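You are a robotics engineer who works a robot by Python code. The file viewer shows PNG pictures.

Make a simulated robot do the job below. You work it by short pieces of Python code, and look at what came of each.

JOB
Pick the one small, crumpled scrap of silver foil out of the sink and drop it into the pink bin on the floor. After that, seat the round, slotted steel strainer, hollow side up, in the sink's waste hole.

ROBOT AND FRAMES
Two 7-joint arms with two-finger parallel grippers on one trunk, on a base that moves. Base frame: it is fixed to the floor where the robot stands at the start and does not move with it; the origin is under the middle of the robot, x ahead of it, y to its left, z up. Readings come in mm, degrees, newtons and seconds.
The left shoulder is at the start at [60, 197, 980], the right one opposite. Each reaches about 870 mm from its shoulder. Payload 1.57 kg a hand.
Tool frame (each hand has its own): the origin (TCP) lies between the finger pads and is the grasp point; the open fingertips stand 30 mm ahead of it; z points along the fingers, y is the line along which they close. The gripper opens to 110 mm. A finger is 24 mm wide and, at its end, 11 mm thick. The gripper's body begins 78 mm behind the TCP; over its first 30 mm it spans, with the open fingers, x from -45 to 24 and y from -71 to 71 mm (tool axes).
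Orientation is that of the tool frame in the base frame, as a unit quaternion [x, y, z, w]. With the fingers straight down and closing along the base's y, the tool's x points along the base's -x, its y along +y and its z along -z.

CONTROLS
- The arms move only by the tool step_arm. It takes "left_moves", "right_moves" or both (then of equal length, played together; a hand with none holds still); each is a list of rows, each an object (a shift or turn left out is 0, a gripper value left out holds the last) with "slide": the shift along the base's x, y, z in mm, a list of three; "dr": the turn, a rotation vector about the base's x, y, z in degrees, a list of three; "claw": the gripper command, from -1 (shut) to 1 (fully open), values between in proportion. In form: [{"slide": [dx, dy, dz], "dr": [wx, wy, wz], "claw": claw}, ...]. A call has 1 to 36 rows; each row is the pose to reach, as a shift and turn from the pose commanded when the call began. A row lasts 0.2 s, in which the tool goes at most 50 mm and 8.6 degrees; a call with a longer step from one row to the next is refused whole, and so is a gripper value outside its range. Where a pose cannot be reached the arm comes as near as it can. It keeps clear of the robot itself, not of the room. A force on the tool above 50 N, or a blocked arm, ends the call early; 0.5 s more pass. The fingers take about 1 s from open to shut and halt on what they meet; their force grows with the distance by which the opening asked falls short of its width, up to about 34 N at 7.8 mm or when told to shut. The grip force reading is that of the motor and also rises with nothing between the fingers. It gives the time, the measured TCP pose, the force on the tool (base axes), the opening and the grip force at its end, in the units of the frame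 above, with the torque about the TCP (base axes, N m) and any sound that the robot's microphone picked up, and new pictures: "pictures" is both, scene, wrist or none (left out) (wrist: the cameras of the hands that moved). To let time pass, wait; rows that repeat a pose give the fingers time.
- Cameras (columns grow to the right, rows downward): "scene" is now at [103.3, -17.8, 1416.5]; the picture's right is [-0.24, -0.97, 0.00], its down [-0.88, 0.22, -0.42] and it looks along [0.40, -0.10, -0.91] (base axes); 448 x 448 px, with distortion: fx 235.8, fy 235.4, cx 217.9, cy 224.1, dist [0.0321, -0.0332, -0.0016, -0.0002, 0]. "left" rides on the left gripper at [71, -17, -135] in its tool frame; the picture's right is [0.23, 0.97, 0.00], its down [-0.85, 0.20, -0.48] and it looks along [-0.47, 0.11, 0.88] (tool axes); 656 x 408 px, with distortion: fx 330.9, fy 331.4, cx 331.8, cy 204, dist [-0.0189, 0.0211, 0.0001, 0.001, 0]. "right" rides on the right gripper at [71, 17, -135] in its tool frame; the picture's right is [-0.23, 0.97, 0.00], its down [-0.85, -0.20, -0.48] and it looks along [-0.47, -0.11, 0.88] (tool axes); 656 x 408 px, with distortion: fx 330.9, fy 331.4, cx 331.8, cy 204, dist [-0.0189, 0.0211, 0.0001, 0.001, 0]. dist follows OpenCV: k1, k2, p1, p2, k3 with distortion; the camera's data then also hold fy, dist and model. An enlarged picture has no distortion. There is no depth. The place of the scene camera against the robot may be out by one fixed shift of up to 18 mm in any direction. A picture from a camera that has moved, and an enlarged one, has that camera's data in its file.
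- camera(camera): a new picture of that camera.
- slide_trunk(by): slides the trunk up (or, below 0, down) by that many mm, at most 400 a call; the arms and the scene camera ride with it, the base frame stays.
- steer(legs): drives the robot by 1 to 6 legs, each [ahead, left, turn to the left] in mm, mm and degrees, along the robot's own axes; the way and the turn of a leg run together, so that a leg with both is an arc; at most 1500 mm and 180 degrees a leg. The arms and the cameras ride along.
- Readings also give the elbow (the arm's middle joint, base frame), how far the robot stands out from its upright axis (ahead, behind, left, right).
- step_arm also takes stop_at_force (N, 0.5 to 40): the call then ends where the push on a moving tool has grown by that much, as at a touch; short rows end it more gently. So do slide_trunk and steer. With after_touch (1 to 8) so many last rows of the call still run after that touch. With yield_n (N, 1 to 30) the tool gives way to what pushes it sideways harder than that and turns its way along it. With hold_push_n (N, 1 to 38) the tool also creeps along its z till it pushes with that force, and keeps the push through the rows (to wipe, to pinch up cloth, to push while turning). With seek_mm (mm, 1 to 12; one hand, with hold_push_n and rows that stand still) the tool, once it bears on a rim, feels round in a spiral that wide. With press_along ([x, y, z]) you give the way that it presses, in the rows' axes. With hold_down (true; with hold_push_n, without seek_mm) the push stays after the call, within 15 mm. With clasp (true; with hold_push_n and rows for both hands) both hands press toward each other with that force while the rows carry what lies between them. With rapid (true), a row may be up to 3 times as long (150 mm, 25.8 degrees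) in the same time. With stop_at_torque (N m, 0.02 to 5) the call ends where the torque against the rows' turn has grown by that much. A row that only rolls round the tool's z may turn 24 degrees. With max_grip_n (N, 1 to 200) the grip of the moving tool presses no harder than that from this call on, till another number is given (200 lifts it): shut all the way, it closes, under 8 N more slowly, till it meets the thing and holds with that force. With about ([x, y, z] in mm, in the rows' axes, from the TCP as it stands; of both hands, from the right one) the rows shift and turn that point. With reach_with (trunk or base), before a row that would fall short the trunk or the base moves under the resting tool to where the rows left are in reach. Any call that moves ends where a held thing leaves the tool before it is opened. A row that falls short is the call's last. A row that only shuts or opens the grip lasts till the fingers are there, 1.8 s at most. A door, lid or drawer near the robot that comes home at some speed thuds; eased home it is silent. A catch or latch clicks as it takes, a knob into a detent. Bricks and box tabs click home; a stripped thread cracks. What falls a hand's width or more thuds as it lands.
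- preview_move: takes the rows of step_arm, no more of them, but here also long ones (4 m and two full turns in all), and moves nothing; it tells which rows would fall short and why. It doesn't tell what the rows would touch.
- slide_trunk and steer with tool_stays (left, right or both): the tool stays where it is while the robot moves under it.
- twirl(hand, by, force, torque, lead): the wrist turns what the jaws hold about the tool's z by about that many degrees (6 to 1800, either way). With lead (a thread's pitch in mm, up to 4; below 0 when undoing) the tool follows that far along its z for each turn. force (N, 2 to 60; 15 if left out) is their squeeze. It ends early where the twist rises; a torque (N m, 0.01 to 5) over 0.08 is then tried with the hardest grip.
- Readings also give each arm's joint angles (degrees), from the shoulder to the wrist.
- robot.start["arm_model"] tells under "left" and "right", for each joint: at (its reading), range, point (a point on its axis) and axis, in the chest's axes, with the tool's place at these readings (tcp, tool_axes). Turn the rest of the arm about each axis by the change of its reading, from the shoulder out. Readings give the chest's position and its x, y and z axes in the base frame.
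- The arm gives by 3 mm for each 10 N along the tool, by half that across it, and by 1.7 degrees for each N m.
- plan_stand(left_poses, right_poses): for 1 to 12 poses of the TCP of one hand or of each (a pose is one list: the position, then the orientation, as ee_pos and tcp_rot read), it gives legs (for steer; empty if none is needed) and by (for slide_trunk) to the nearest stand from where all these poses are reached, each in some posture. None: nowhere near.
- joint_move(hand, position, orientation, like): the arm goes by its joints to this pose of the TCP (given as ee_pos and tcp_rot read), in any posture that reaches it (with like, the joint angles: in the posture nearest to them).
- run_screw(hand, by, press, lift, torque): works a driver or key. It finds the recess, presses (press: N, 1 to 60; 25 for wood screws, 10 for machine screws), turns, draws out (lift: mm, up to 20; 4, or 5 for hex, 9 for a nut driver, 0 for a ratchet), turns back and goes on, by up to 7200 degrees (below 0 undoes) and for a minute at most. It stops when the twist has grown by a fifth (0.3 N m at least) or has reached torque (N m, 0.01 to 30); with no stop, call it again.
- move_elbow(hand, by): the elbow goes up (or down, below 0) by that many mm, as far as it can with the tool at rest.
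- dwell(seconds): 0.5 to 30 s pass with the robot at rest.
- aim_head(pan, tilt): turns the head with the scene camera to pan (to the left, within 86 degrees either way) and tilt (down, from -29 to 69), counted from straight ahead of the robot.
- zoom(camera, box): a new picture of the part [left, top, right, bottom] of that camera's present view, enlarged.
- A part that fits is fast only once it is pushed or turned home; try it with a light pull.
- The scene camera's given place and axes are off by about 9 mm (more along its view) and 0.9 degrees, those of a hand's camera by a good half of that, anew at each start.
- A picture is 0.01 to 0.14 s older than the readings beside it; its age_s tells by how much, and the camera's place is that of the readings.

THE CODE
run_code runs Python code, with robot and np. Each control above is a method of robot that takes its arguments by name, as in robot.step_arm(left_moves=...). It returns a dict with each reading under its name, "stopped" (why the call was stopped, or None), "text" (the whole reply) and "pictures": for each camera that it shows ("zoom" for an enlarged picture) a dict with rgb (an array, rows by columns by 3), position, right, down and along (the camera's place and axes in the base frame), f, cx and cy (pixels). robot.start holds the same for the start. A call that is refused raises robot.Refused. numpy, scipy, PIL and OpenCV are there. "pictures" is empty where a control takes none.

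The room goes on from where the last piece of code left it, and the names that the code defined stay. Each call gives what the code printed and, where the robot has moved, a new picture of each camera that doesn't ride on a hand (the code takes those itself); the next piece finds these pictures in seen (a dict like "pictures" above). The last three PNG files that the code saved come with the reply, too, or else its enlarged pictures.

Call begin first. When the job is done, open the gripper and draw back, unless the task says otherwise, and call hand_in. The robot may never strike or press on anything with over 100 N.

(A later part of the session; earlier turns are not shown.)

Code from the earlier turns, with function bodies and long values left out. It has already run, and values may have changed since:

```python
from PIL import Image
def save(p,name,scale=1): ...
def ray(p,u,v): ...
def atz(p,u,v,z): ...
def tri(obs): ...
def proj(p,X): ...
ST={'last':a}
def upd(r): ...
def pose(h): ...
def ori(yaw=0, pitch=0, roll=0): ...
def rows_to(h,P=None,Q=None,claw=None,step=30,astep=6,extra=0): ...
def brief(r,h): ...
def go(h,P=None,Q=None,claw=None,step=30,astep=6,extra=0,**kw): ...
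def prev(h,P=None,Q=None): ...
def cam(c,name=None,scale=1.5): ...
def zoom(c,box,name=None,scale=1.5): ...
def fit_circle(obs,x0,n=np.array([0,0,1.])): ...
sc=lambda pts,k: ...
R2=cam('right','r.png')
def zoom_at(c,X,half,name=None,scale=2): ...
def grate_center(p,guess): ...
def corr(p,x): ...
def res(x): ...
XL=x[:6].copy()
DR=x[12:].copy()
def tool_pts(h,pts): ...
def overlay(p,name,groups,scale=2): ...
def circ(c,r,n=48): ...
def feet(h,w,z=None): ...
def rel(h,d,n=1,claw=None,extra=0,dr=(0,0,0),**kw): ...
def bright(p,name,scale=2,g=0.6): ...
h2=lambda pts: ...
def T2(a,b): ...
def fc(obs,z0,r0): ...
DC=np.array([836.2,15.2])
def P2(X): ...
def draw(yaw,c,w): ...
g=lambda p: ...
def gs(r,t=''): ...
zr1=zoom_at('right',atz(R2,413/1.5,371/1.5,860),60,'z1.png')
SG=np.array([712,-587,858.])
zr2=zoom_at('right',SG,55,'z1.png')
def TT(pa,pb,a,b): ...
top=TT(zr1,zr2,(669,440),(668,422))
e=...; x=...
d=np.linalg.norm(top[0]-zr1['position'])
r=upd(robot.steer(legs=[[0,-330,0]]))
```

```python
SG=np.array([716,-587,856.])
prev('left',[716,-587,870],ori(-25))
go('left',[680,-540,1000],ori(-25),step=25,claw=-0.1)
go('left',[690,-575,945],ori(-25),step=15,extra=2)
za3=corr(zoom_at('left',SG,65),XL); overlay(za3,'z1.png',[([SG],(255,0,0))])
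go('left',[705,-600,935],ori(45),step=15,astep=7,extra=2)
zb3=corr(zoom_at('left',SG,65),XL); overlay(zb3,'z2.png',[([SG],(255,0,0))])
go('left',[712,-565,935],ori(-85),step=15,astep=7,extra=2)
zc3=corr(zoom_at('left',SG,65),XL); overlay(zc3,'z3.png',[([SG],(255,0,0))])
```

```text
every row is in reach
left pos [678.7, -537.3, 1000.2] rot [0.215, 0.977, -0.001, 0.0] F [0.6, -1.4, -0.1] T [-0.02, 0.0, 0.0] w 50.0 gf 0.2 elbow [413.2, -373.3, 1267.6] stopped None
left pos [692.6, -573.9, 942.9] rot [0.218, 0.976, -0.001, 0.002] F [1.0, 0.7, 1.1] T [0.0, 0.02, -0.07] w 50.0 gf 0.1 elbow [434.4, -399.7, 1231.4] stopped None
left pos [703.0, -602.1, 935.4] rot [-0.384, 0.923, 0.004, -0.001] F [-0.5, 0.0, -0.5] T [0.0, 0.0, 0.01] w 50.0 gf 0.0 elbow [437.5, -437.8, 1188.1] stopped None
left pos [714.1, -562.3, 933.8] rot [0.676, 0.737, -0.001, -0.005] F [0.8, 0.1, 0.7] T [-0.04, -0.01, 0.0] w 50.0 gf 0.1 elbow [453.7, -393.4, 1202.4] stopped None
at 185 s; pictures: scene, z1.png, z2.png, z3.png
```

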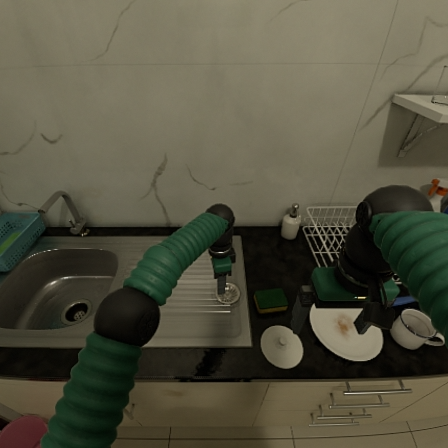

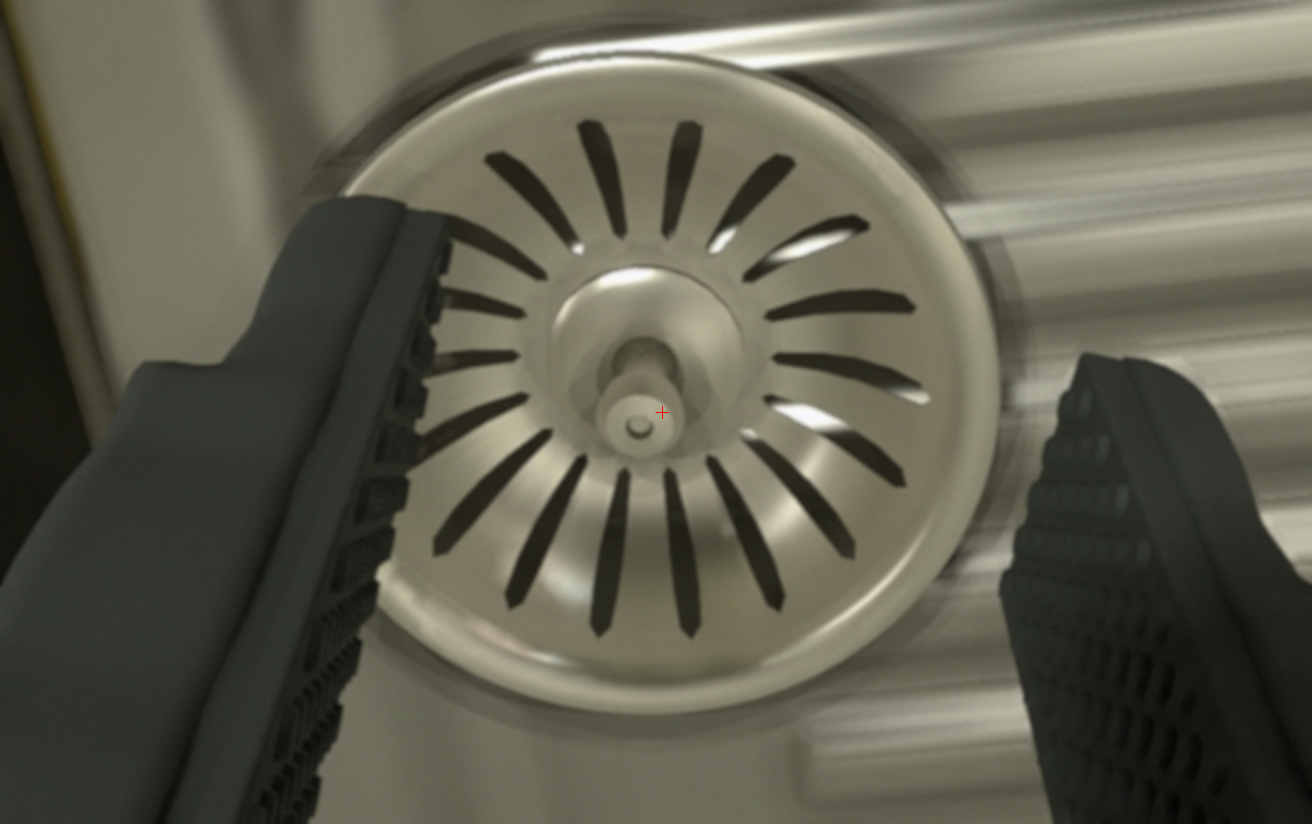

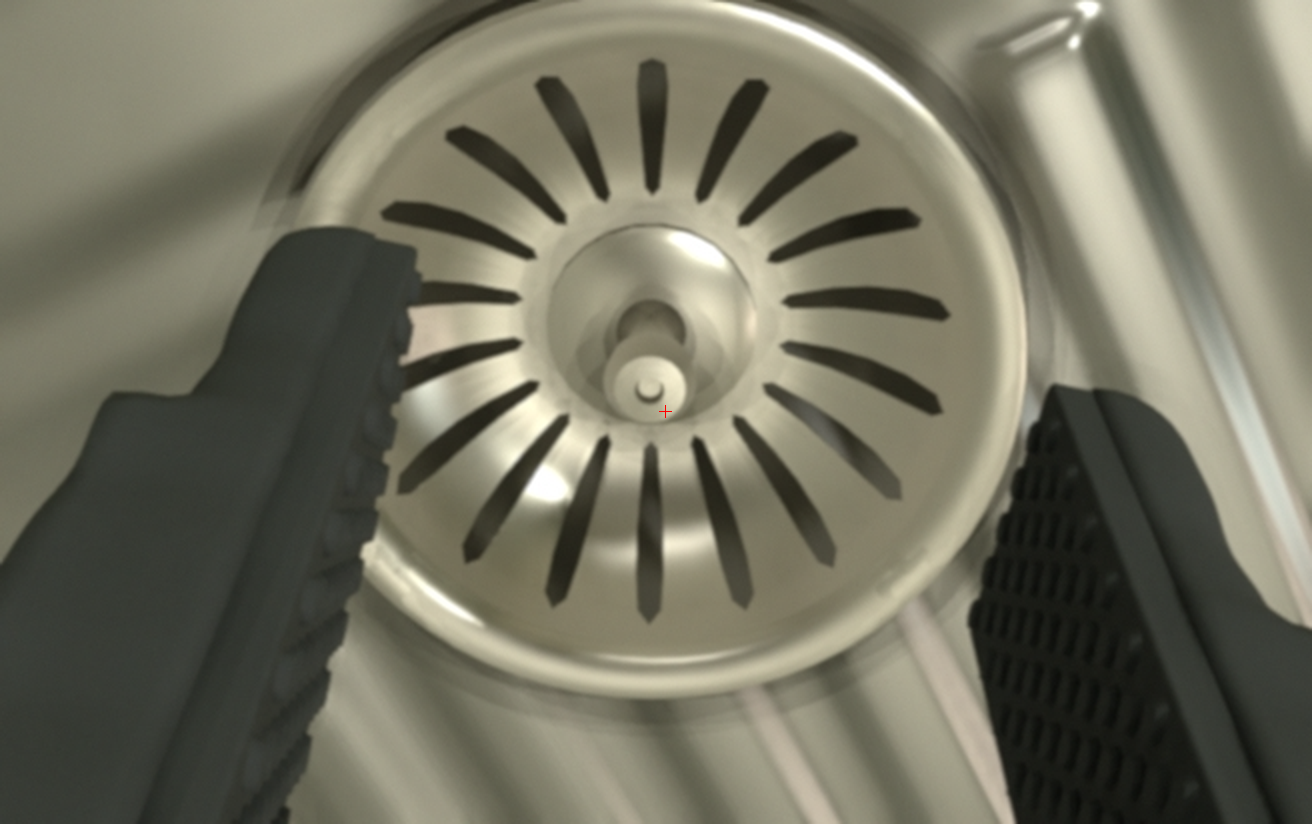

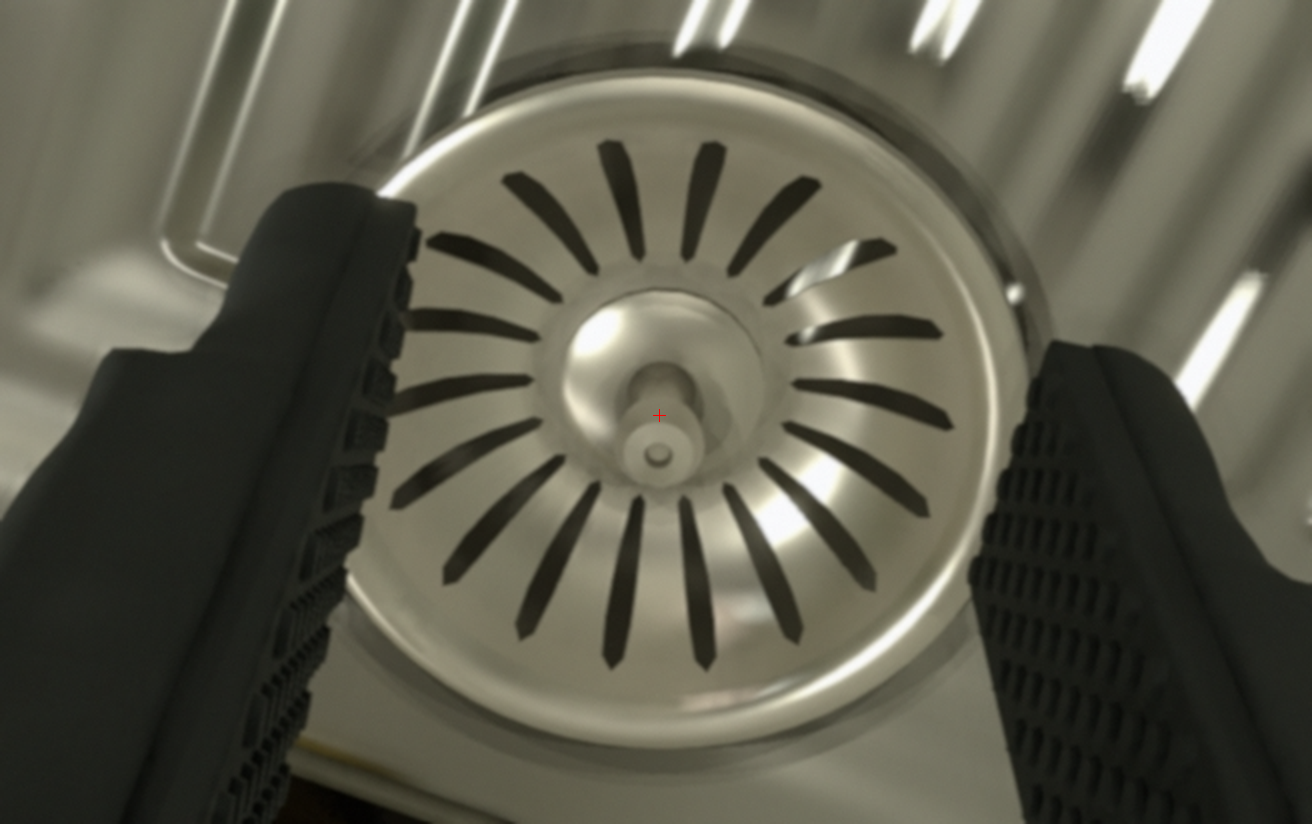

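```python
def T3(obs): return tri([(p,*h2([uv])[0]) for p,uv in obs])
TOP,e=T3([(za3,(639,426)),(zb3,(650,390)),(zc3,(657,454))]); print('top',TOP,e)
print('foot',T3([(za3,(645,368)),(zb3,(651,332)),(zc3,(662,394))]))
def fc2(obs,z0,r0,c=(716,-590)):
    x,e=fit_circle([(p,h2(pts)) for p,pts in obs],[*c,z0,r0]); return x,np.abs(e).max()
print('rim',fc2([(za3,[(640,53),(1001,380),(655,714),(400,140),(900,160),(900,620),(420,628)]),(zb3,[(1028,340),(655,698),(340,150),(930,110),(910,595),(400,600)]),(zc3,[(665,72),(665,748),(420,160),(920,170),(920,655),(400,645)])],853,42))
print('slot outer',fc2([(za3,[(589,120),(690,121),(916,308),(692,639),(600,638),(435,555),(855,559)]),(zb3,[(652,58),(951,316),(650,624),(399,494),(381,214)]),(zc3,[(609,139),(953,428),(707,672),(390,508),(427,243)])],848,33))
print('slot inner',fc2([(za3,[(623,239),(771,357),(668,467),(521,356)]),(zb3,[(653,196),(783,301),(651,443),(522,297)]),(zc3,[(641,262),(791,384),(685,496),(533,380)])],838,15))
go('left',[TOP[0],TOP[1],925],ori(-25),step=12,astep=7,claw=21/55-1,extra=2)
go('left',[TOP[0],TOP[1],TOP[2]+30+8],ori(-25),step=6,extra=2,stop_at_force=3)
p,q=pose('left'); print('top in tool',q.inv().apply(TOP-p))
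w=ST['last']['left_grip_width']
zd=corr(zoom_at('left',TOP,70),XL); overlay(zd,'z1.png',[([TOP],(255,0,0))]+[(f,(0,255,0)) for f in feet('left',w,TOP[2])])
```

```text
top [ 716.37 -590.26  857.64] [0.6, 0.7, 0.8]
foot (array([ 716.51, -590.33,  841.05]), [0.7, 0.8, 0.9])
rim (array([ 716.36, -590.19,  853.8 ,   40.73]), np.float64(1.6))
slot outer (array([ 716.44, -590.35,  849.45,   33.11]), np.float64(1.1))
slot inner (array([ 716.46, -590.33,  838.06,   15.15]), np.float64(0.8))
left pos [714.1, -591.0, 926.0] rot [0.218, 0.976, 0.0, -0.002] F [0.1, -0.1, 0.9] T [0.01, -0.01, -0.01] w 20.9 gf 0.1 elbow [449.1, -422.9, 1179.3] stopped None
left pos [718.6, -590.3, 895.6] rot [0.218, 0.976, 0.002, 0.003] F [0.2, 1.1, 0.6] T [0.02, 0.02, -0.03] w 20.9 gf 0.1 elbow [452.6, -424.9, 1171.5] stopped None
top in tool [ 2.22 -1.11 37.94]
at 189 s; pictures: scene, z1.png
```

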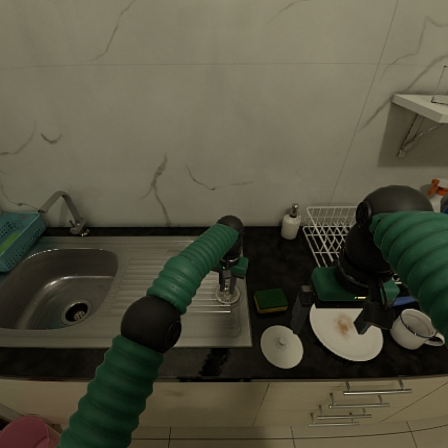

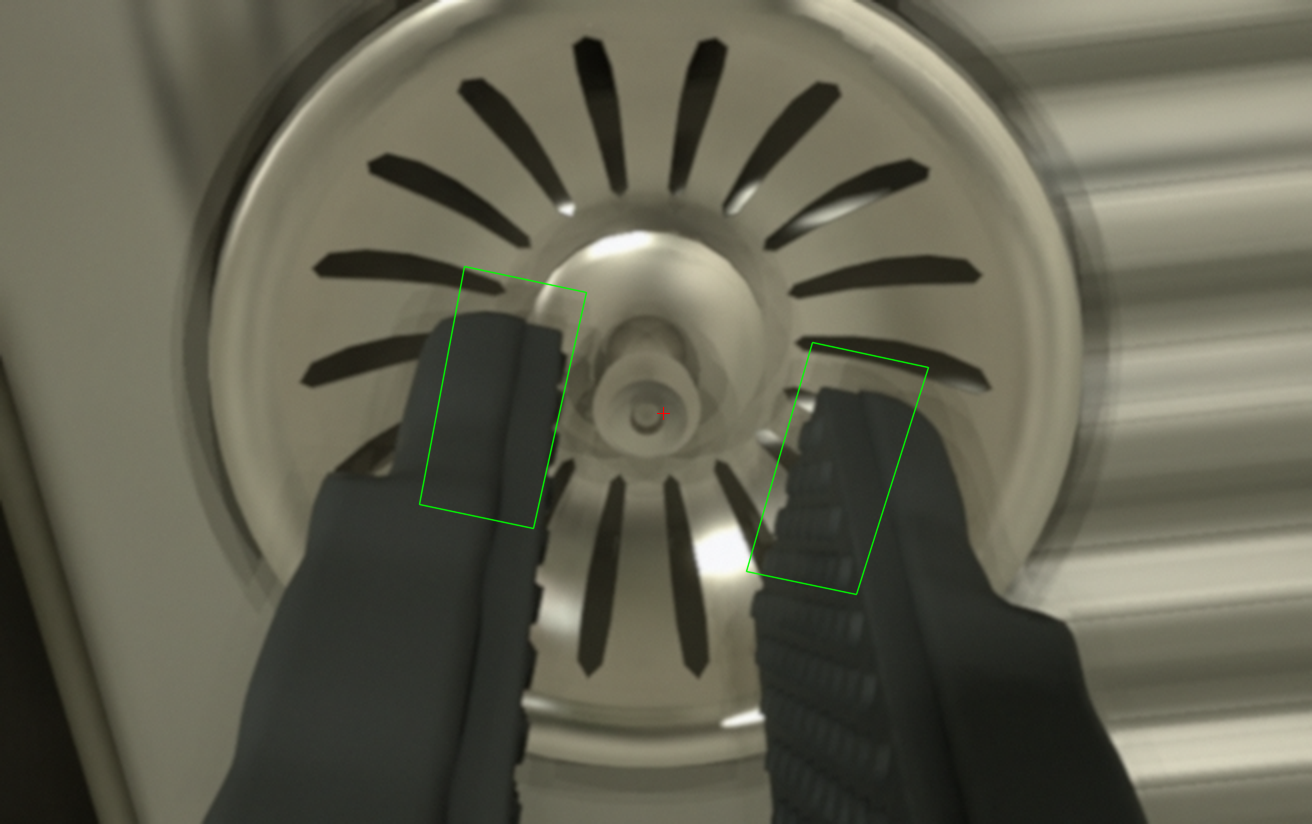

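```python
rel('left',[-2.6,-1.0,-6],n=3,extra=1,stop_at_force=3)
p,q=pose('left')
rel('left',[0,0,877-p[2]],n=8,extra=1,stop_at_force=2.5)
p,q=pose('left'); print('top in tool',q.inv().apply(TOP-p))
zd=corr(zoom_at('left',TOP,70),XL); overlay(zd,'z1.png',[([TOP],(255,0,0)),([tool_pts('left',[0,0,p[2]-TOP[2]])],(0,255,0))])
```

```text
left pos [716.3, -591.5, 890.2] rot [0.218, 0.976, 0.002, 0.003] F [0.2, -0.7, -0.2] T [0.03, -0.01, -0.03] w 20.9 gf 0.1 elbow [453.6, -423.2, 1177.2] stopped None
left pos [715.0, -591.8, 877.4] rot [0.218, 0.976, 0.002, 0.003] F [-0.2, 0.9, 0.1] T [0.0, 0.0, 0.0] w 20.9 gf 0.0 elbow [456.6, -417.8, 1174.2] stopped None
top in tool [-0.49  1.87 19.77]
at 192 s; pictures: scene, z1.png
```

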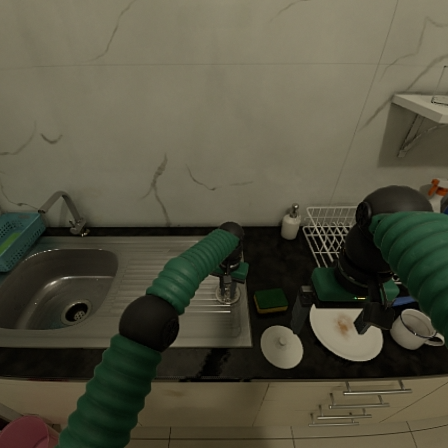

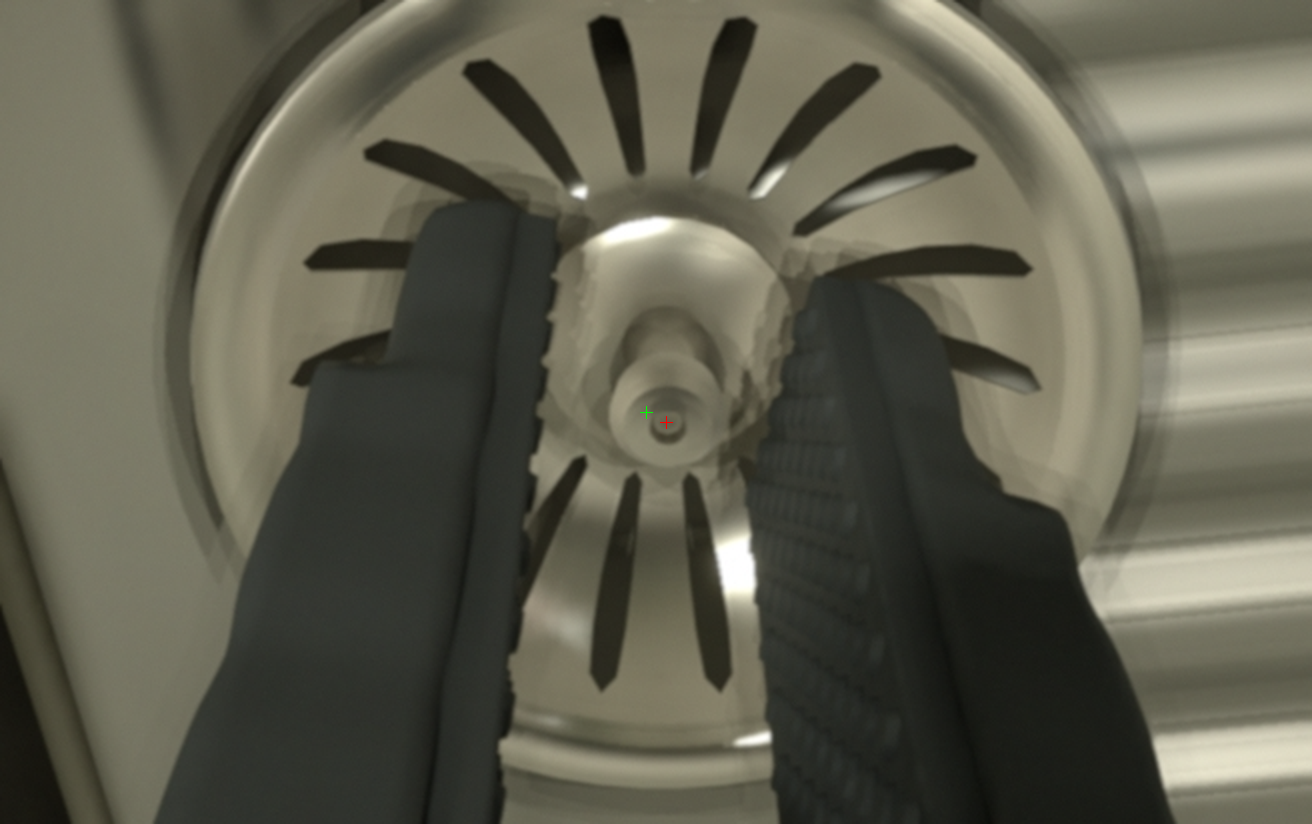

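```python
rel('left',[0.8,1.0,-2],n=3,extra=1,stop_at_force=2.5)
r=upd(robot.step_arm(left_moves=[{'claw':-1}]*3,max_grip_n=15)); brief(r,'left')
r=upd(robot.dwell(seconds=1.0)); brief(r,'left')
BOX2=[333-128,190-80,333+128,190+80]
u0=corr(zoom('left',BOX2),XL)
r=rel('left',[0,0,24],n=8)
r=upd(robot.dwell(seconds=1.5)); brief(r,'left')
u1=corr(zoom('left',BOX2),XL); PU1=pose('left')
Image.fromarray(np.vstack([u0['rgb'],u1['rgb']])).resize((984,1236),Image.LANCZOS).save('m.png')
```

```text
left pos [715.5, -592.5, 876.5] rot [0.218, 0.976, 0.002, 0.003] F [-0.1, 0.0, -0.5] T [-0.02, -0.01, 0.04] w 20.9 gf 0.0 elbow [458.0, -420.9, 1172.0] stopped None
left pos [715.7, -591.8, 875.2] rot [0.214, 0.977, 0.001, 0.001] F [-0.8, 0.2, -0.7] T [0.05, -0.01, 0.04] w 8.4 gf 24.1 elbow [453.4, -418.1, 1171.9] stopped None
left pos [715.8, -591.8, 875.2] rot [0.214, 0.977, 0.001, 0.001] F [0.2, -0.1, 0.1] T [-0.02, 0.0, 0.0] w 8.4 gf 23.8 elbow [453.4, -418.1, 1171.9] stopped None
left pos [715.8, -591.2, 897.4] rot [0.214, 0.977, 0.001, 0.001] F [0.1, 0.4, 0.2] T [0.03, 0.02, 0.03] w 8.4 gf 23.7 elbow [452.0, -417.8, 1175.0] stopped None
left pos [715.9, -591.2, 897.9] rot [0.214, 0.977, 0.001, 0.001] F [-0.4, 0.2, -0.6] T [0.0, 0.02, -0.02] w 8.4 gf 23.8 elbow [456.6, -423.8, 1174.8] stopped None
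at 199 s; pictures: scene, m.png
```

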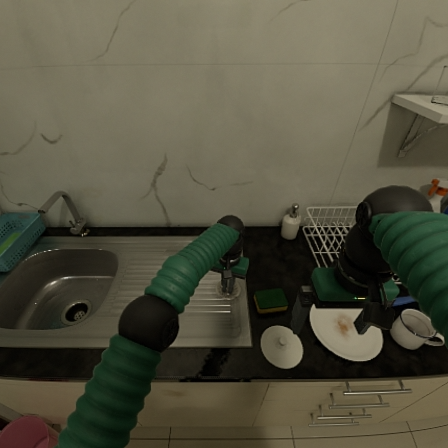

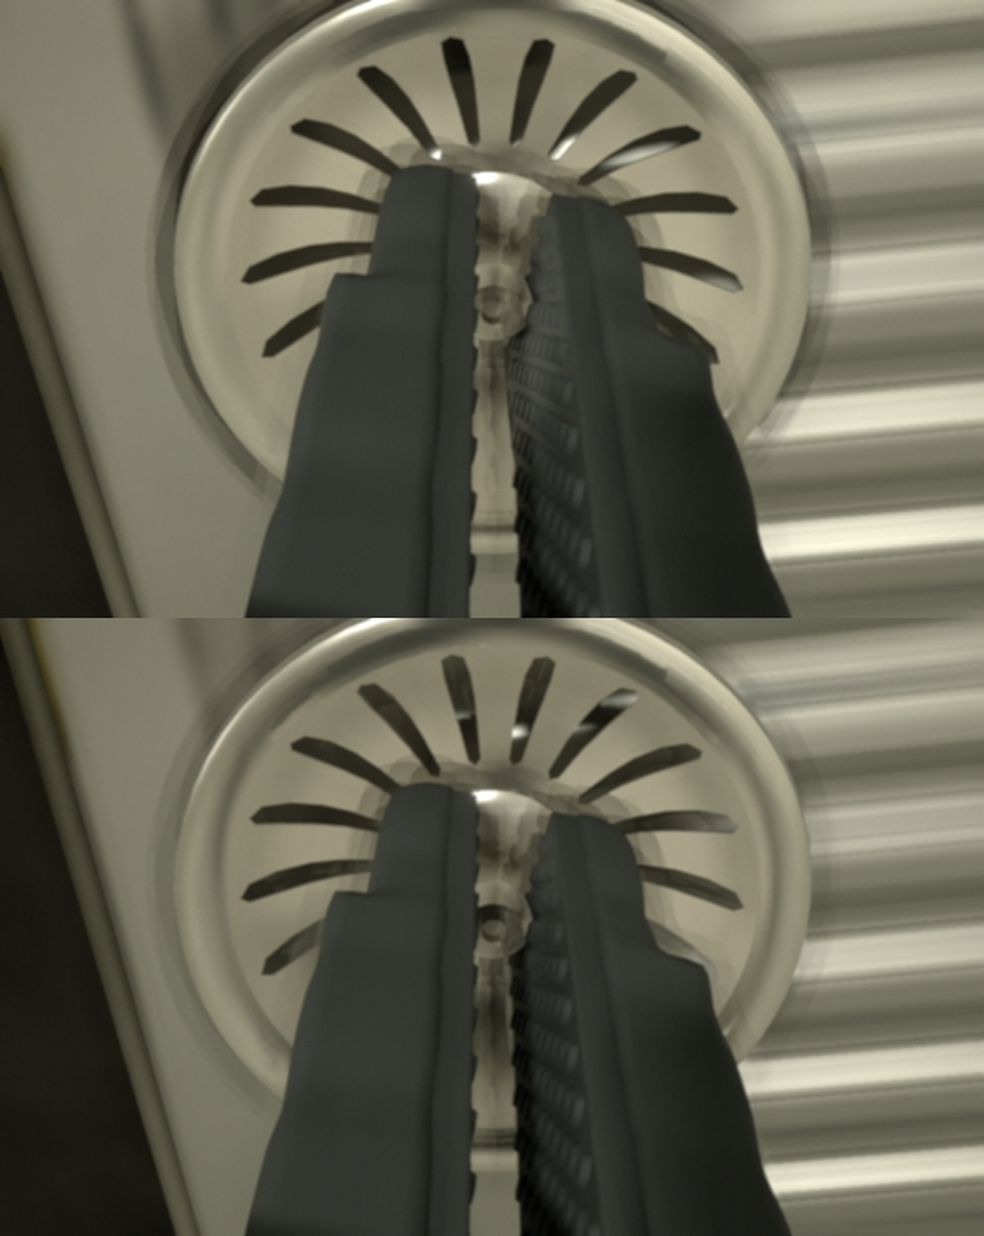

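```python
r=go('left',[710,-585,960],None,step=15)
if not r['stopped']: r=go('left',[690,-390,960],ori(-10),step=20)
if not r['stopped']:
    r=upd(robot.steer(legs=[[10,320,0]])); brief(r,'left'); print(r['robot x, y, heading'])
L10=corr(cam('left','l.png'),XL)
```

```text
left pos [710.6, -583.1, 961.8] rot [0.214, 0.977, 0.001, 0.001] F [0.1, 0.4, -0.4] T [0.02, -0.01, 0.0] w 8.4 gf 23.4 elbow [445.5, -414.9, 1197.9] stopped None
left pos [688.9, -392.8, 957.8] rot [0.092, 0.996, -0.001, 0.001] F [-0.1, 0.0, -0.6] T [-0.02, -0.02, -0.02] w 8.4 gf 24.5 elbow [395.4, -311.3, 1293.6] stopped None
left pos [739.2, -82.9, 957.4] rot [0.097, 0.995, -0.002, 0.002] F [0.1, -0.5, -0.2] T [-0.01, -0.01, -0.01] w 8.4 gf 23.4 elbow [452.5, 5.9, 1295.2] stopped None
[163.6, -154.2, -7.6]
at 206 s; pictures: scene, l.png
```

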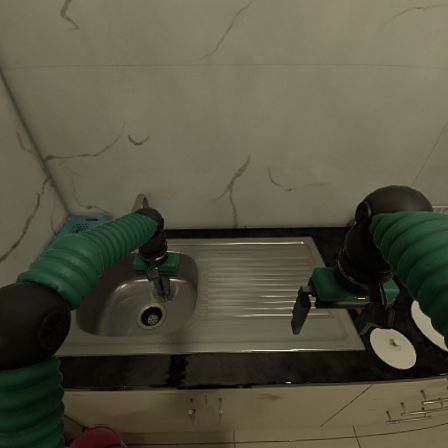

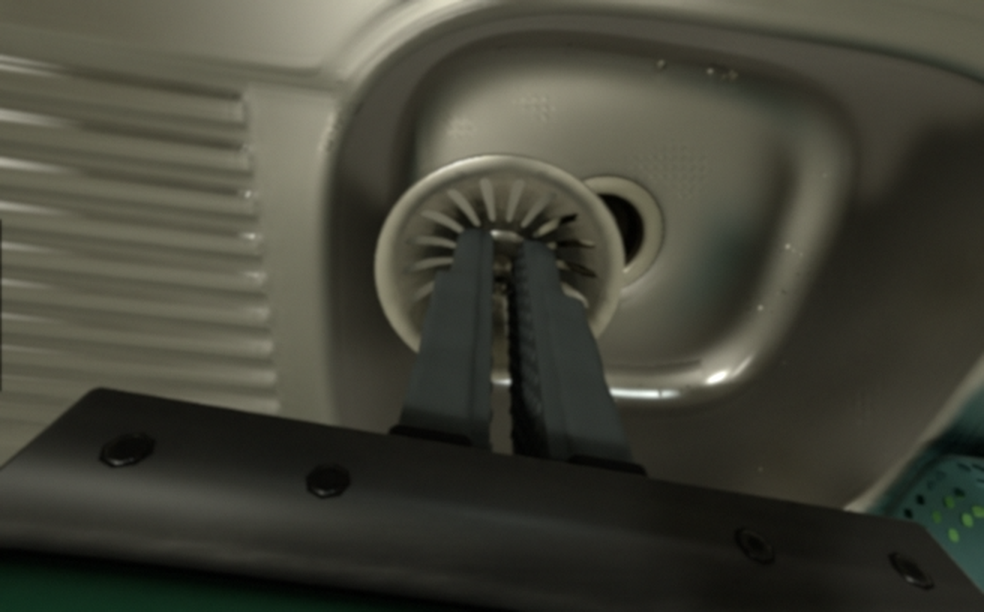

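```python
r=go('left',[800,-20,900],ori(-10),step=18)
r=go('left',[815,-60,770],ori(-10),step=18,extra=1)
e1=corr(zoom_at('left',[*DC,640],90),XL)
overlay(e1,'z1.png',[(circ([*DC,DR[2]],DR[3]),(255,255,0)),(circ([*DC,638.4],41.9),(0,255,255)),([[*DC,613.3]],(255,0,0))])
e2=corr(zoom('left',[333-152,185-95,333+152,185+95]),XL); PE=pose('left')
c=tool_pts('left',[0,0,875.2-853.8])
overlay(e2,'z2.png',[(circ(c,41),(0,255,0)),([tool_pts('left',[0,0,875.2-857.6])],(255,0,0))])
```

```text
left pos [799.3, -20.6, 899.5] rot [0.089, 0.996, 0.001, -0.003] F [0.0, 0.2, 0.8] T [0.01, 0.02, 0.02] w 8.4 gf 23.6 elbow [502.9, 22.9, 1240.6] stopped None
left pos [816.7, -61.9, 772.1] rot [0.084, 0.996, 0.0, 0.003] F [0.5, 0.1, 0.4] T [-0.04, -0.01, 0.01] w 8.4 gf 23.6 elbow [542.1, -7.0, 1160.9] stopped None
at 211 s; pictures: scene, z1.png, z2.png
```

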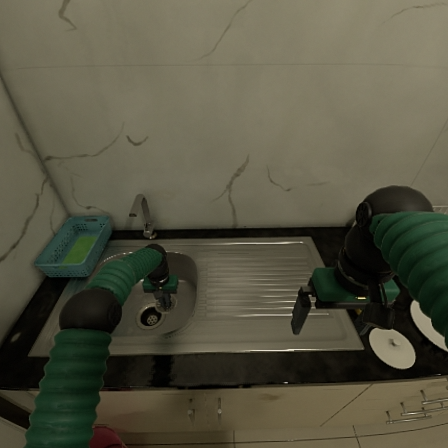

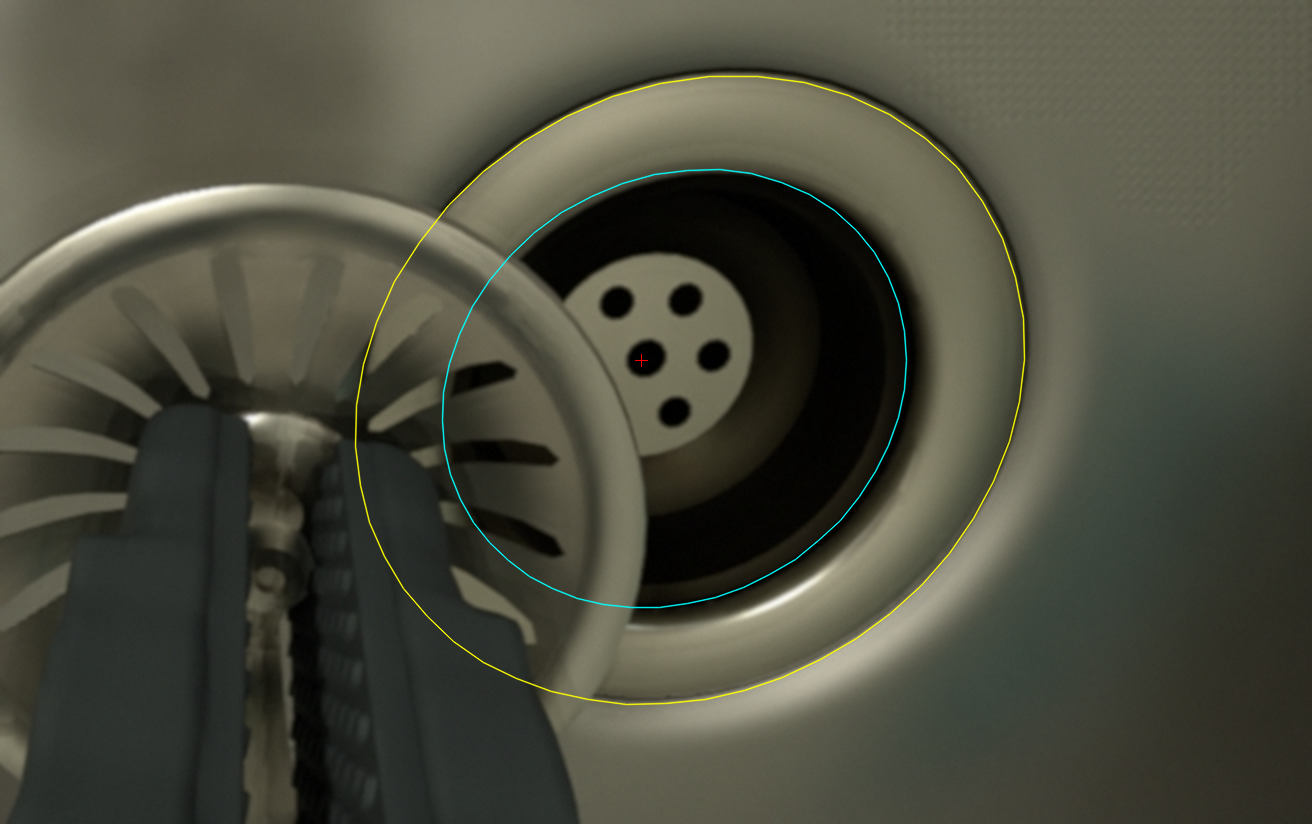

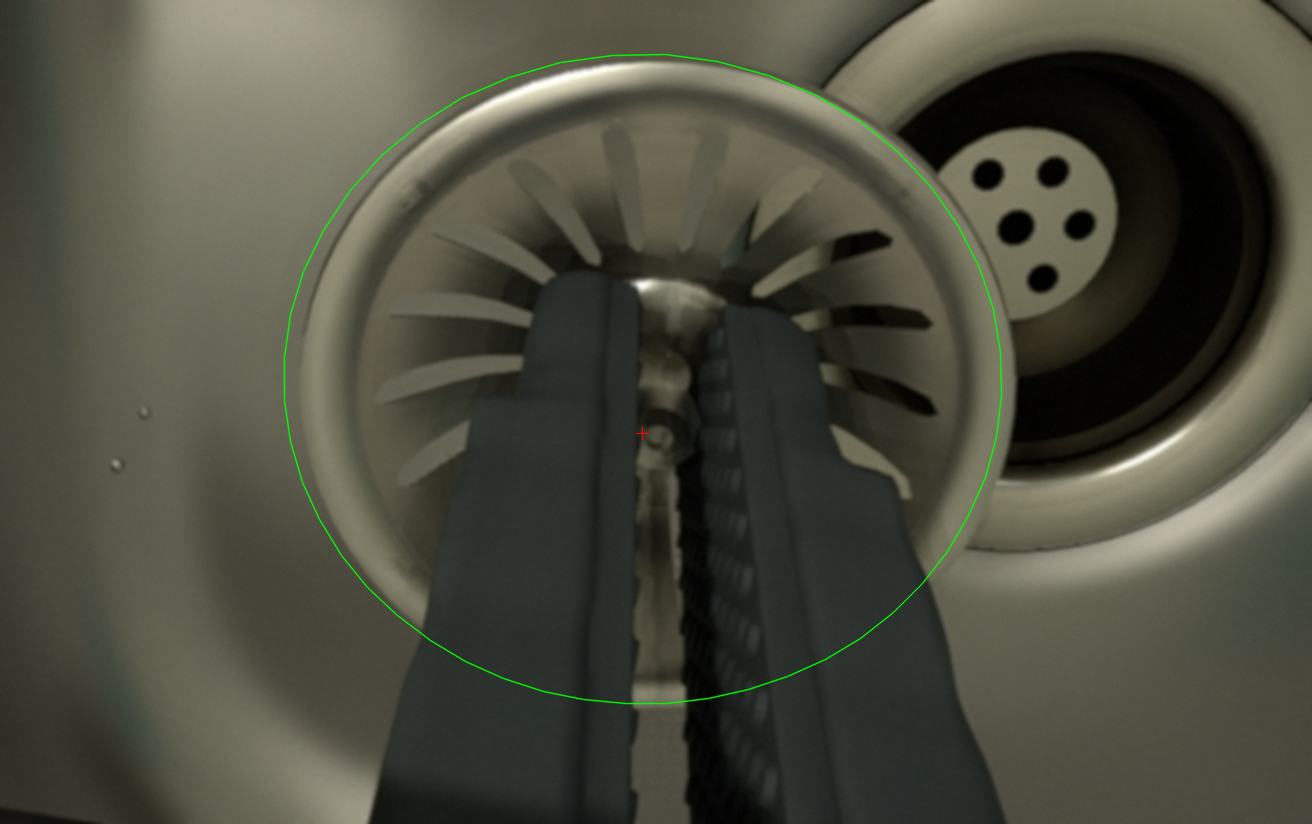

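```python
p,q=PE
ctop=atz(e2,*h2([(658,437)])[0],p[2]-17.6); OFF=q.inv().apply(ctop-p); print('post in tool',OFF)
gc=atz(e1,*h2([(647,358)])[0],613.3); print('grate',gc)
DC2=(DC+gc[:2])/2
OFFR=np.array([OFF[0],OFF[1],21.4])
def tgt(z,Q): return np.array([*(DC2-Q.apply(OFFR)[:2]),z])
Q=ori(-10)
r=go('left',tgt(735,Q),Q,step=12,extra=1)
r=go('left',tgt(695,Q),Q,step=8,extra=1,stop_at_force=4)
r=go('left',tgt(675,Q),Q,step=3,extra=2,stop_at_force=3)
print('rim centre',tool_pts('left',OFFR),DC2)
e3=corr(zoom('left',[333-192,175-120,333+192,175+120]),XL)
overlay(e3,'z1.png',[(circ([*DC2,DR[2]],DR[3]),(255,255,0)),(circ([*DC2,tool_pts('left',OFFR)[2]],41),(0,255,0))])
```

```text
post in tool [-0.07  1.84 17.6 ]
grate [835.8   16.25 613.3 ]
left pos [834.6, 15.3, 732.6] rot [0.088, 0.996, 0.0, 0.002] F [0.9, 1.3, 0.2] T [0.01, -0.01, 0.03] w 8.4 gf 23.4 elbow [557.8, 36.2, 1119.9] stopped None
left pos [834.6, 13.1, 696.1] rot [0.088, 0.996, 0.0, 0.0] F [-0.6, 0.6, -0.6] T [0.01, -0.03, 0.03] w 8.4 gf 23.7 elbow [559.2, 33.1, 1087.6] stopped None
left pos [838.2, 14.6, 676.2] rot [0.088, 0.996, 0.0, 0.001] F [-0.1, 1.0, 0.3] T [0.0, 0.0, 0.02] w 8.4 gf 24.1 elbow [559.5, 31.7, 1067.4] stopped None
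rim centre [838.64  16.39 654.8 ] [836.    15.73]
at 217 s; pictures: scene, z1.png
```

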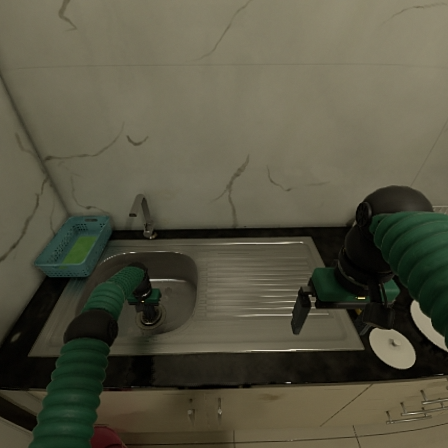

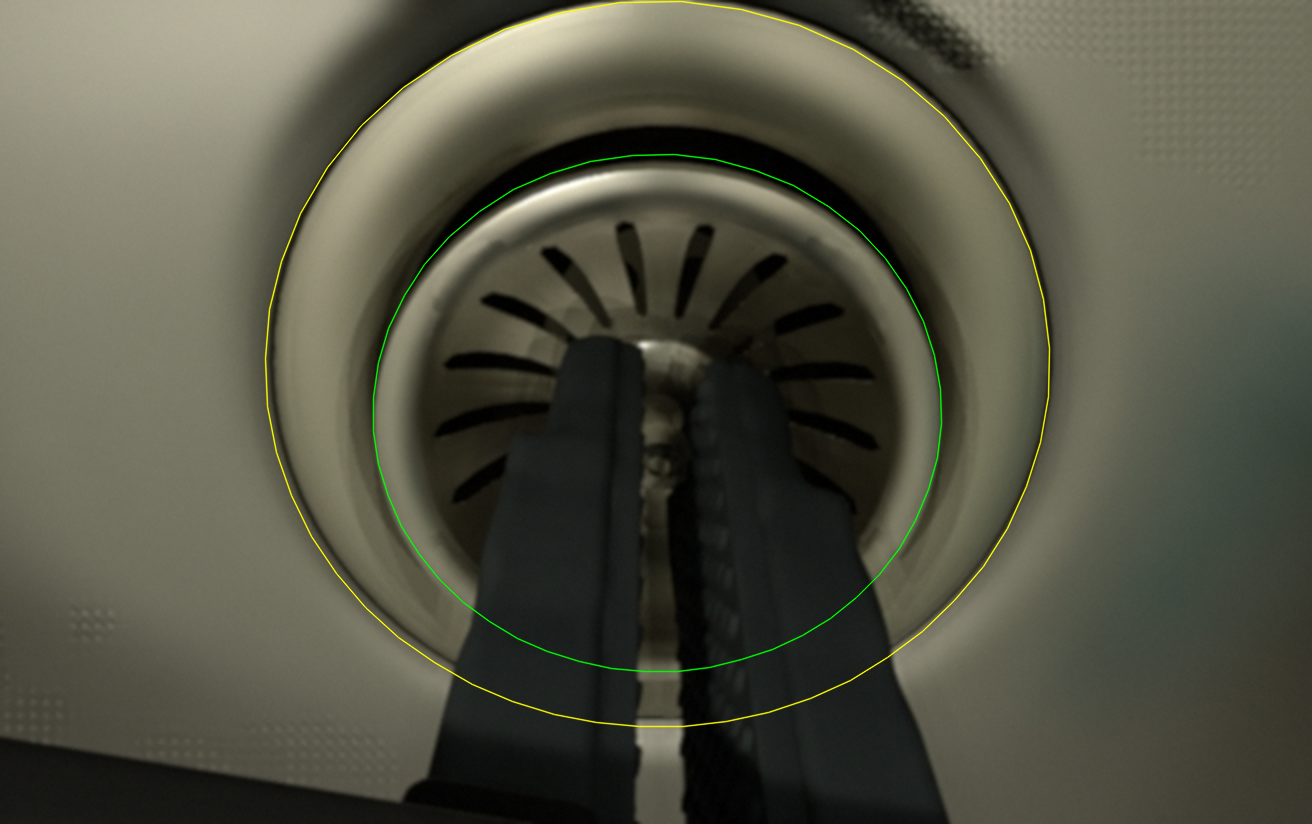

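```python
rel('left',[-1.8,-0.4,-4],n=3,extra=1,stop_at_force=3)
print('rim centre',tool_pts('left',OFFR),DC2)
rel('left',[0,0,-16],n=16,extra=1,stop_at_force=3)
r=upd(robot.dwell(seconds=0.6)); brief(r,'left')
print('rim centre',tool_pts('left',OFFR),DC2)
e4=corr(zoom('left',[333-192,175-120,333+192,175+120]),XL); e4['rgb']=g(e4)
overlay(e4,'z1.png',[(circ([*DC2,DR[2]],DR[3]),(255,255,0))])
```

```text
left pos [835.9, 13.4, 671.8] rot [0.088, 0.996, 0.0, 0.0] F [0.6, -1.0, 0.0] T [-0.01, 0.0, 0.03] w 8.4 gf 23.7 elbow [560.5, 32.7, 1065.3] stopped None
rim centre [836.29  15.2  650.4 ] [836.    15.73]
left pos [835.1, 13.9, 666.2] rot [0.087, 0.996, -0.001, 0.0] F [0.7, 0.9, -1.0] T [-0.01, 0.04, 0.01] w 8.3 gf 23.5 elbow [562.3, 30.3, 1057.7] stopped stopped in row 8 (left hand): the force on the tool changed by as much as was asked; the commanded pose now lies on the row's line, as far along as the tool got
left pos [835.2, 13.9, 666.3] rot [0.088, 0.996, -0.001, 0.0] F [0.2, 0.2, -1.1] T [-0.03, 0.03, 0.06] w 8.3 gf 23.5 elbow [561.4, 30.4, 1058.8] stopped None
rim centre [835.59  15.65 644.9 ] [836.    15.73]
at 221 s; pictures: scene, z1.png
```

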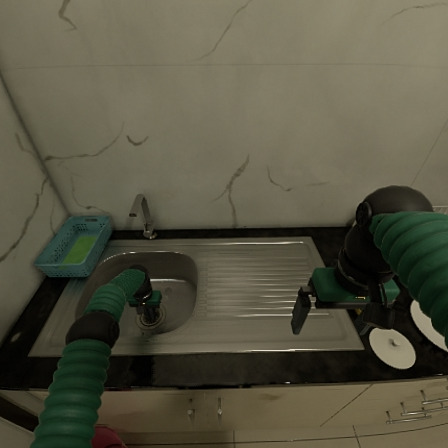

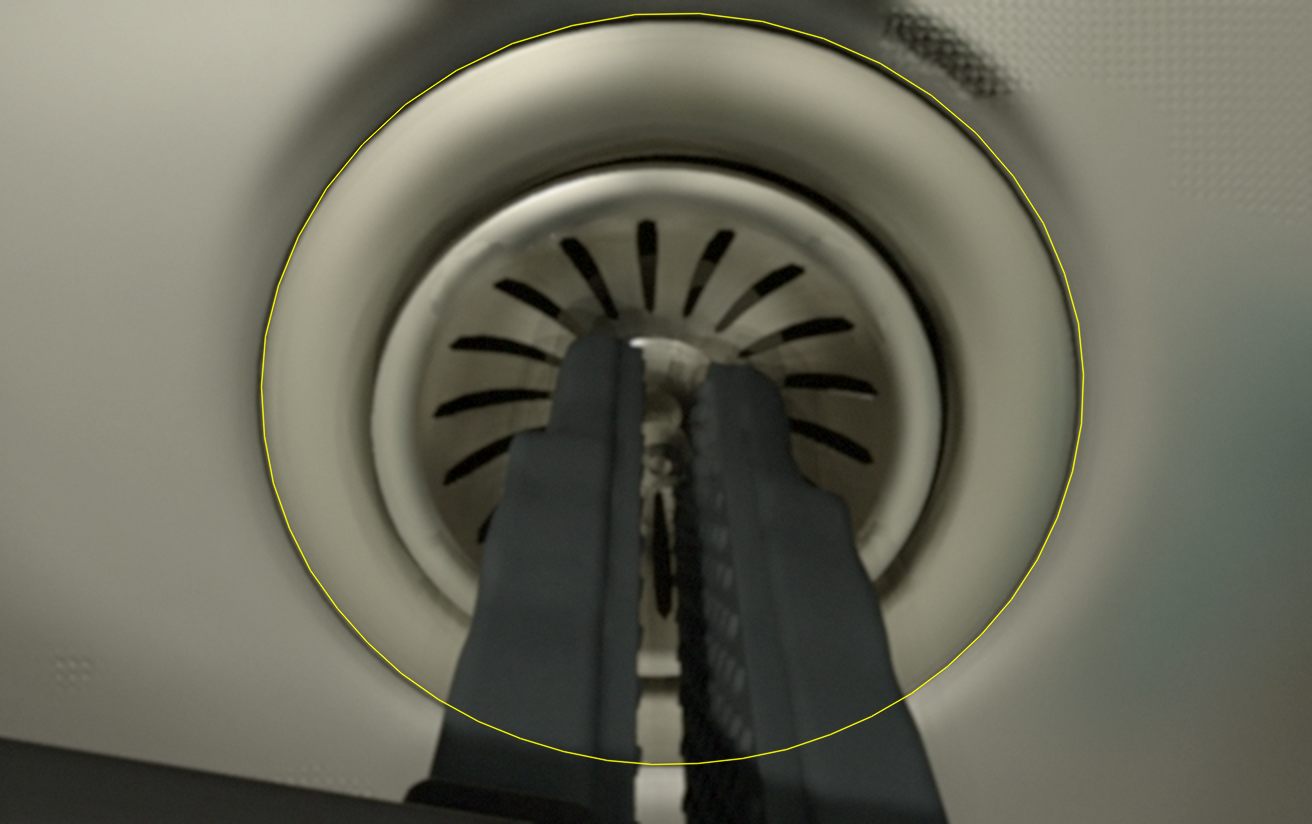

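```python
rel('left',[0.2,1.3,0.5],n=3,extra=1)
print('rim centre',tool_pts('left',OFFR),DC2)
rel('left',[0,0,-8],n=12,extra=1,stop_at_force=4)
r=upd(robot.dwell(seconds=0.6)); brief(r,'left')
print('rim centre',tool_pts('left',OFFR),DC2)
e5=corr(zoom('left',[333-192,175-120,333+192,175+120]),XL); e5['rgb']=g(e5)
overlay(e5,'z1.png',[(circ([*DC2,DR[2]],DR[3]),(255,255,0))])
```

```text
left pos [835.5, 15.0, 667.0] rot [0.088, 0.996, 0.0, 0.0] F [-0.4, -0.1, -0.6] T [0.0, 0.03, 0.03] w 8.3 gf 23.8 elbow [562.4, 33.3, 1061.7] stopped None
rim centre [835.89  16.8  645.6 ] [836.    15.73]
left pos [835.7, 15.5, 659.6] rot [0.087, 0.996, 0.0, 0.001] F [-2.0, -0.4, 2.7] T [0.01, -0.04, 0.02] w 8.0 gf 23.8 elbow [559.6, 32.1, 1053.9] stopped None
left pos [835.8, 15.6, 659.6] rot [0.087, 0.996, 0.0, 0.001] F [-0.2, -0.1, 2.8] T [-0.04, 0.04, 0.02] w 8.0 gf 23.1 elbow [559.6, 32.1, 1053.9] stopped None
rim centre [836.23  17.39 638.2 ] [836.    15.73]
at 225 s; pictures: scene, z1.png
```

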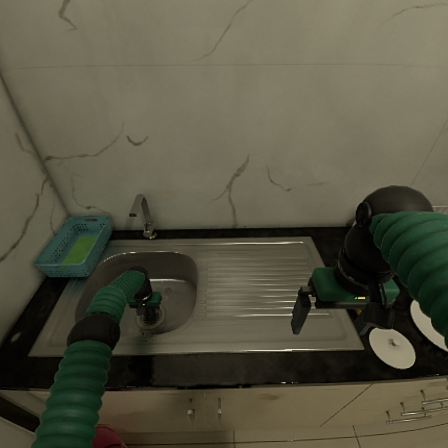

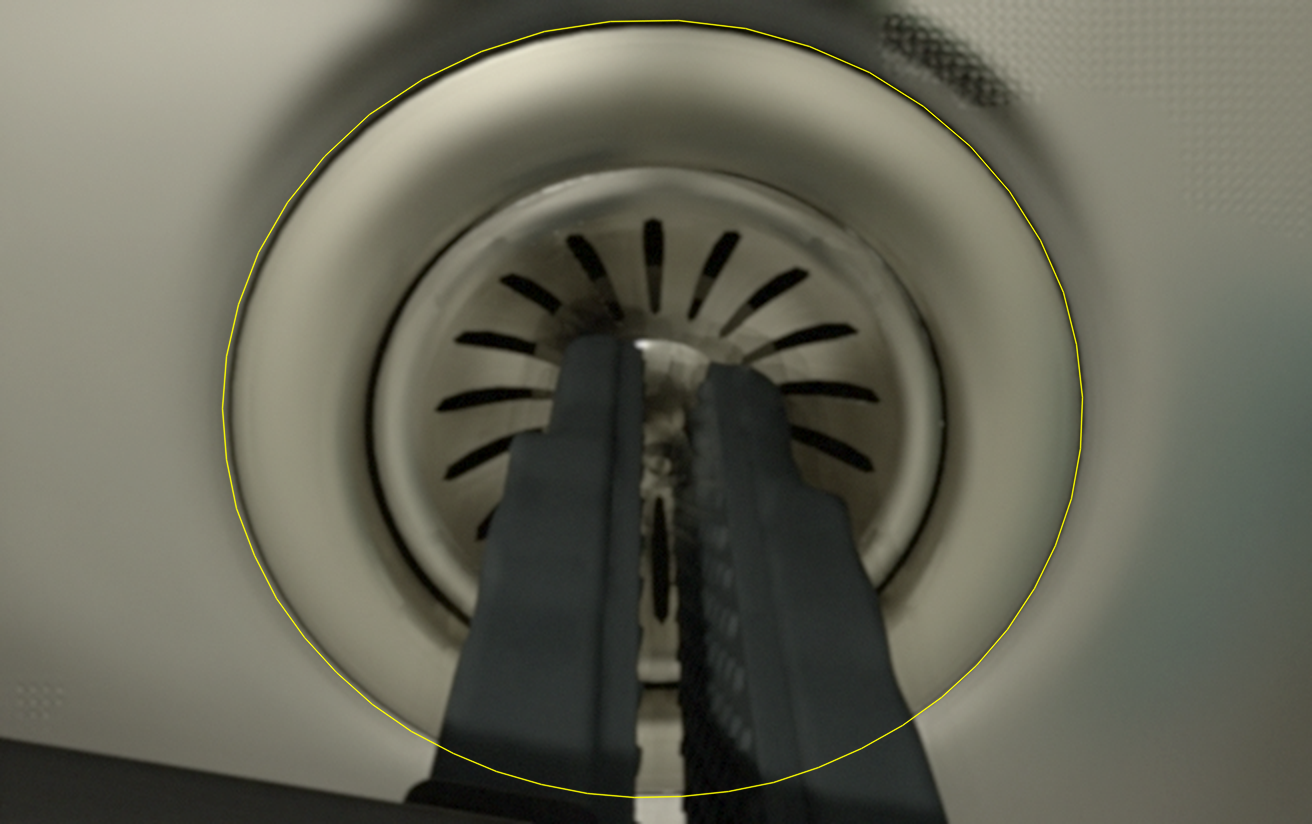

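```python
rel('left',[0,0,-2.5],n=5,extra=1,stop_at_force=3)
r=upd(robot.dwell(seconds=0.6)); brief(r,'left')
print('rim centre',tool_pts('left',OFFR),DC2)
```

```text
left pos [835.8, 15.6, 659.6] rot [0.087, 0.996, 0.0, 0.001] F [-0.3, -1.1, 2.0] T [-0.04, 0.01, 0.08] w 8.0 gf 23.4 elbow [558.8, 30.9, 1052.9] stopped stopped in row 5 (left hand): the force on the tool changed by as much as was asked; the commanded pose now lies on the row's line, as far along as the tool got
left pos [835.8, 15.6, 659.6] rot [0.087, 0.996, 0.0, 0.001] F [-0.2, -0.9, 1.8] T [-0.01, 0.02, 0.03] w 8.0 gf 22.7 elbow [558.8, 30.9, 1052.9] stopped None
rim centre [836.23  17.39 638.2 ] [836.    15.73]
at 227 s; pictures: scene
```

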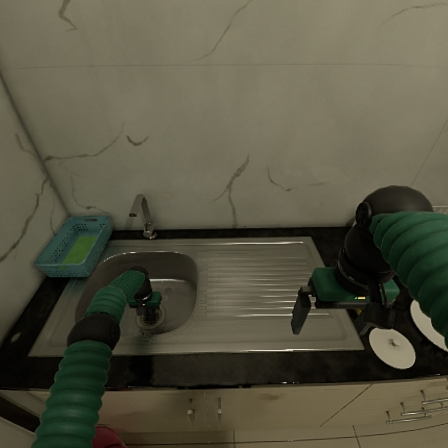

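```python
r=upd(robot.step_arm(left_moves=[{'claw':19/55-1}]*2,max_grip_n=200)); brief(r,'left')
rel('left',[0,0,30],n=8)
go('left',[835,15,750],ori(-10),step=15,claw=0.6,extra=2)
f1=corr(zoom_at('left',[*DC2,638],75),XL); f1['rgb']=g(f1); save(f1,'z1.png',2)
go('left',[830,35,760],ori(-80),step=15,astep=7,extra=2)
f2=corr(zoom_at('left',[*DC2,638],75),XL); f2['rgb']=g(f2); save(f2,'z2.png',2)
```

```text
left pos [834.4, 14.2, 658.3] rot [0.087, 0.996, 0.0, 0.0] F [0.3, 0.6, -0.3] T [0.02, 0.0, -0.01] w 19.0 gf 0.0 elbow [558.8, 30.9, 1052.9] stopped None
left pos [835.0, 15.4, 689.1] rot [0.087, 0.996, 0.0, 0.0] F [0.4, 0.1, 0.1] T [-0.02, 0.01, 0.02] w 19.0 gf 0.1 elbow [558.8, 32.8, 1081.3] stopped None
left pos [836.2, 15.0, 751.4] rot [0.087, 0.996, -0.001, 0.0] F [-0.4, 0.3, -0.6] T [-0.01, 0.0, 0.01] w 88.5 gf 0.0 elbow [552.1, 33.5, 1128.6] stopped None
left pos [830.3, 36.6, 759.5] rot [0.643, 0.766, -0.001, -0.002] F [0.3, 0.1, 0.2] T [0.03, -0.01, 0.0] w 88.5 gf 0.1 elbow [548.4, 69.0, 1135.6] stopped None
at 234 s; pictures: scene, z1.png, z2.png
```

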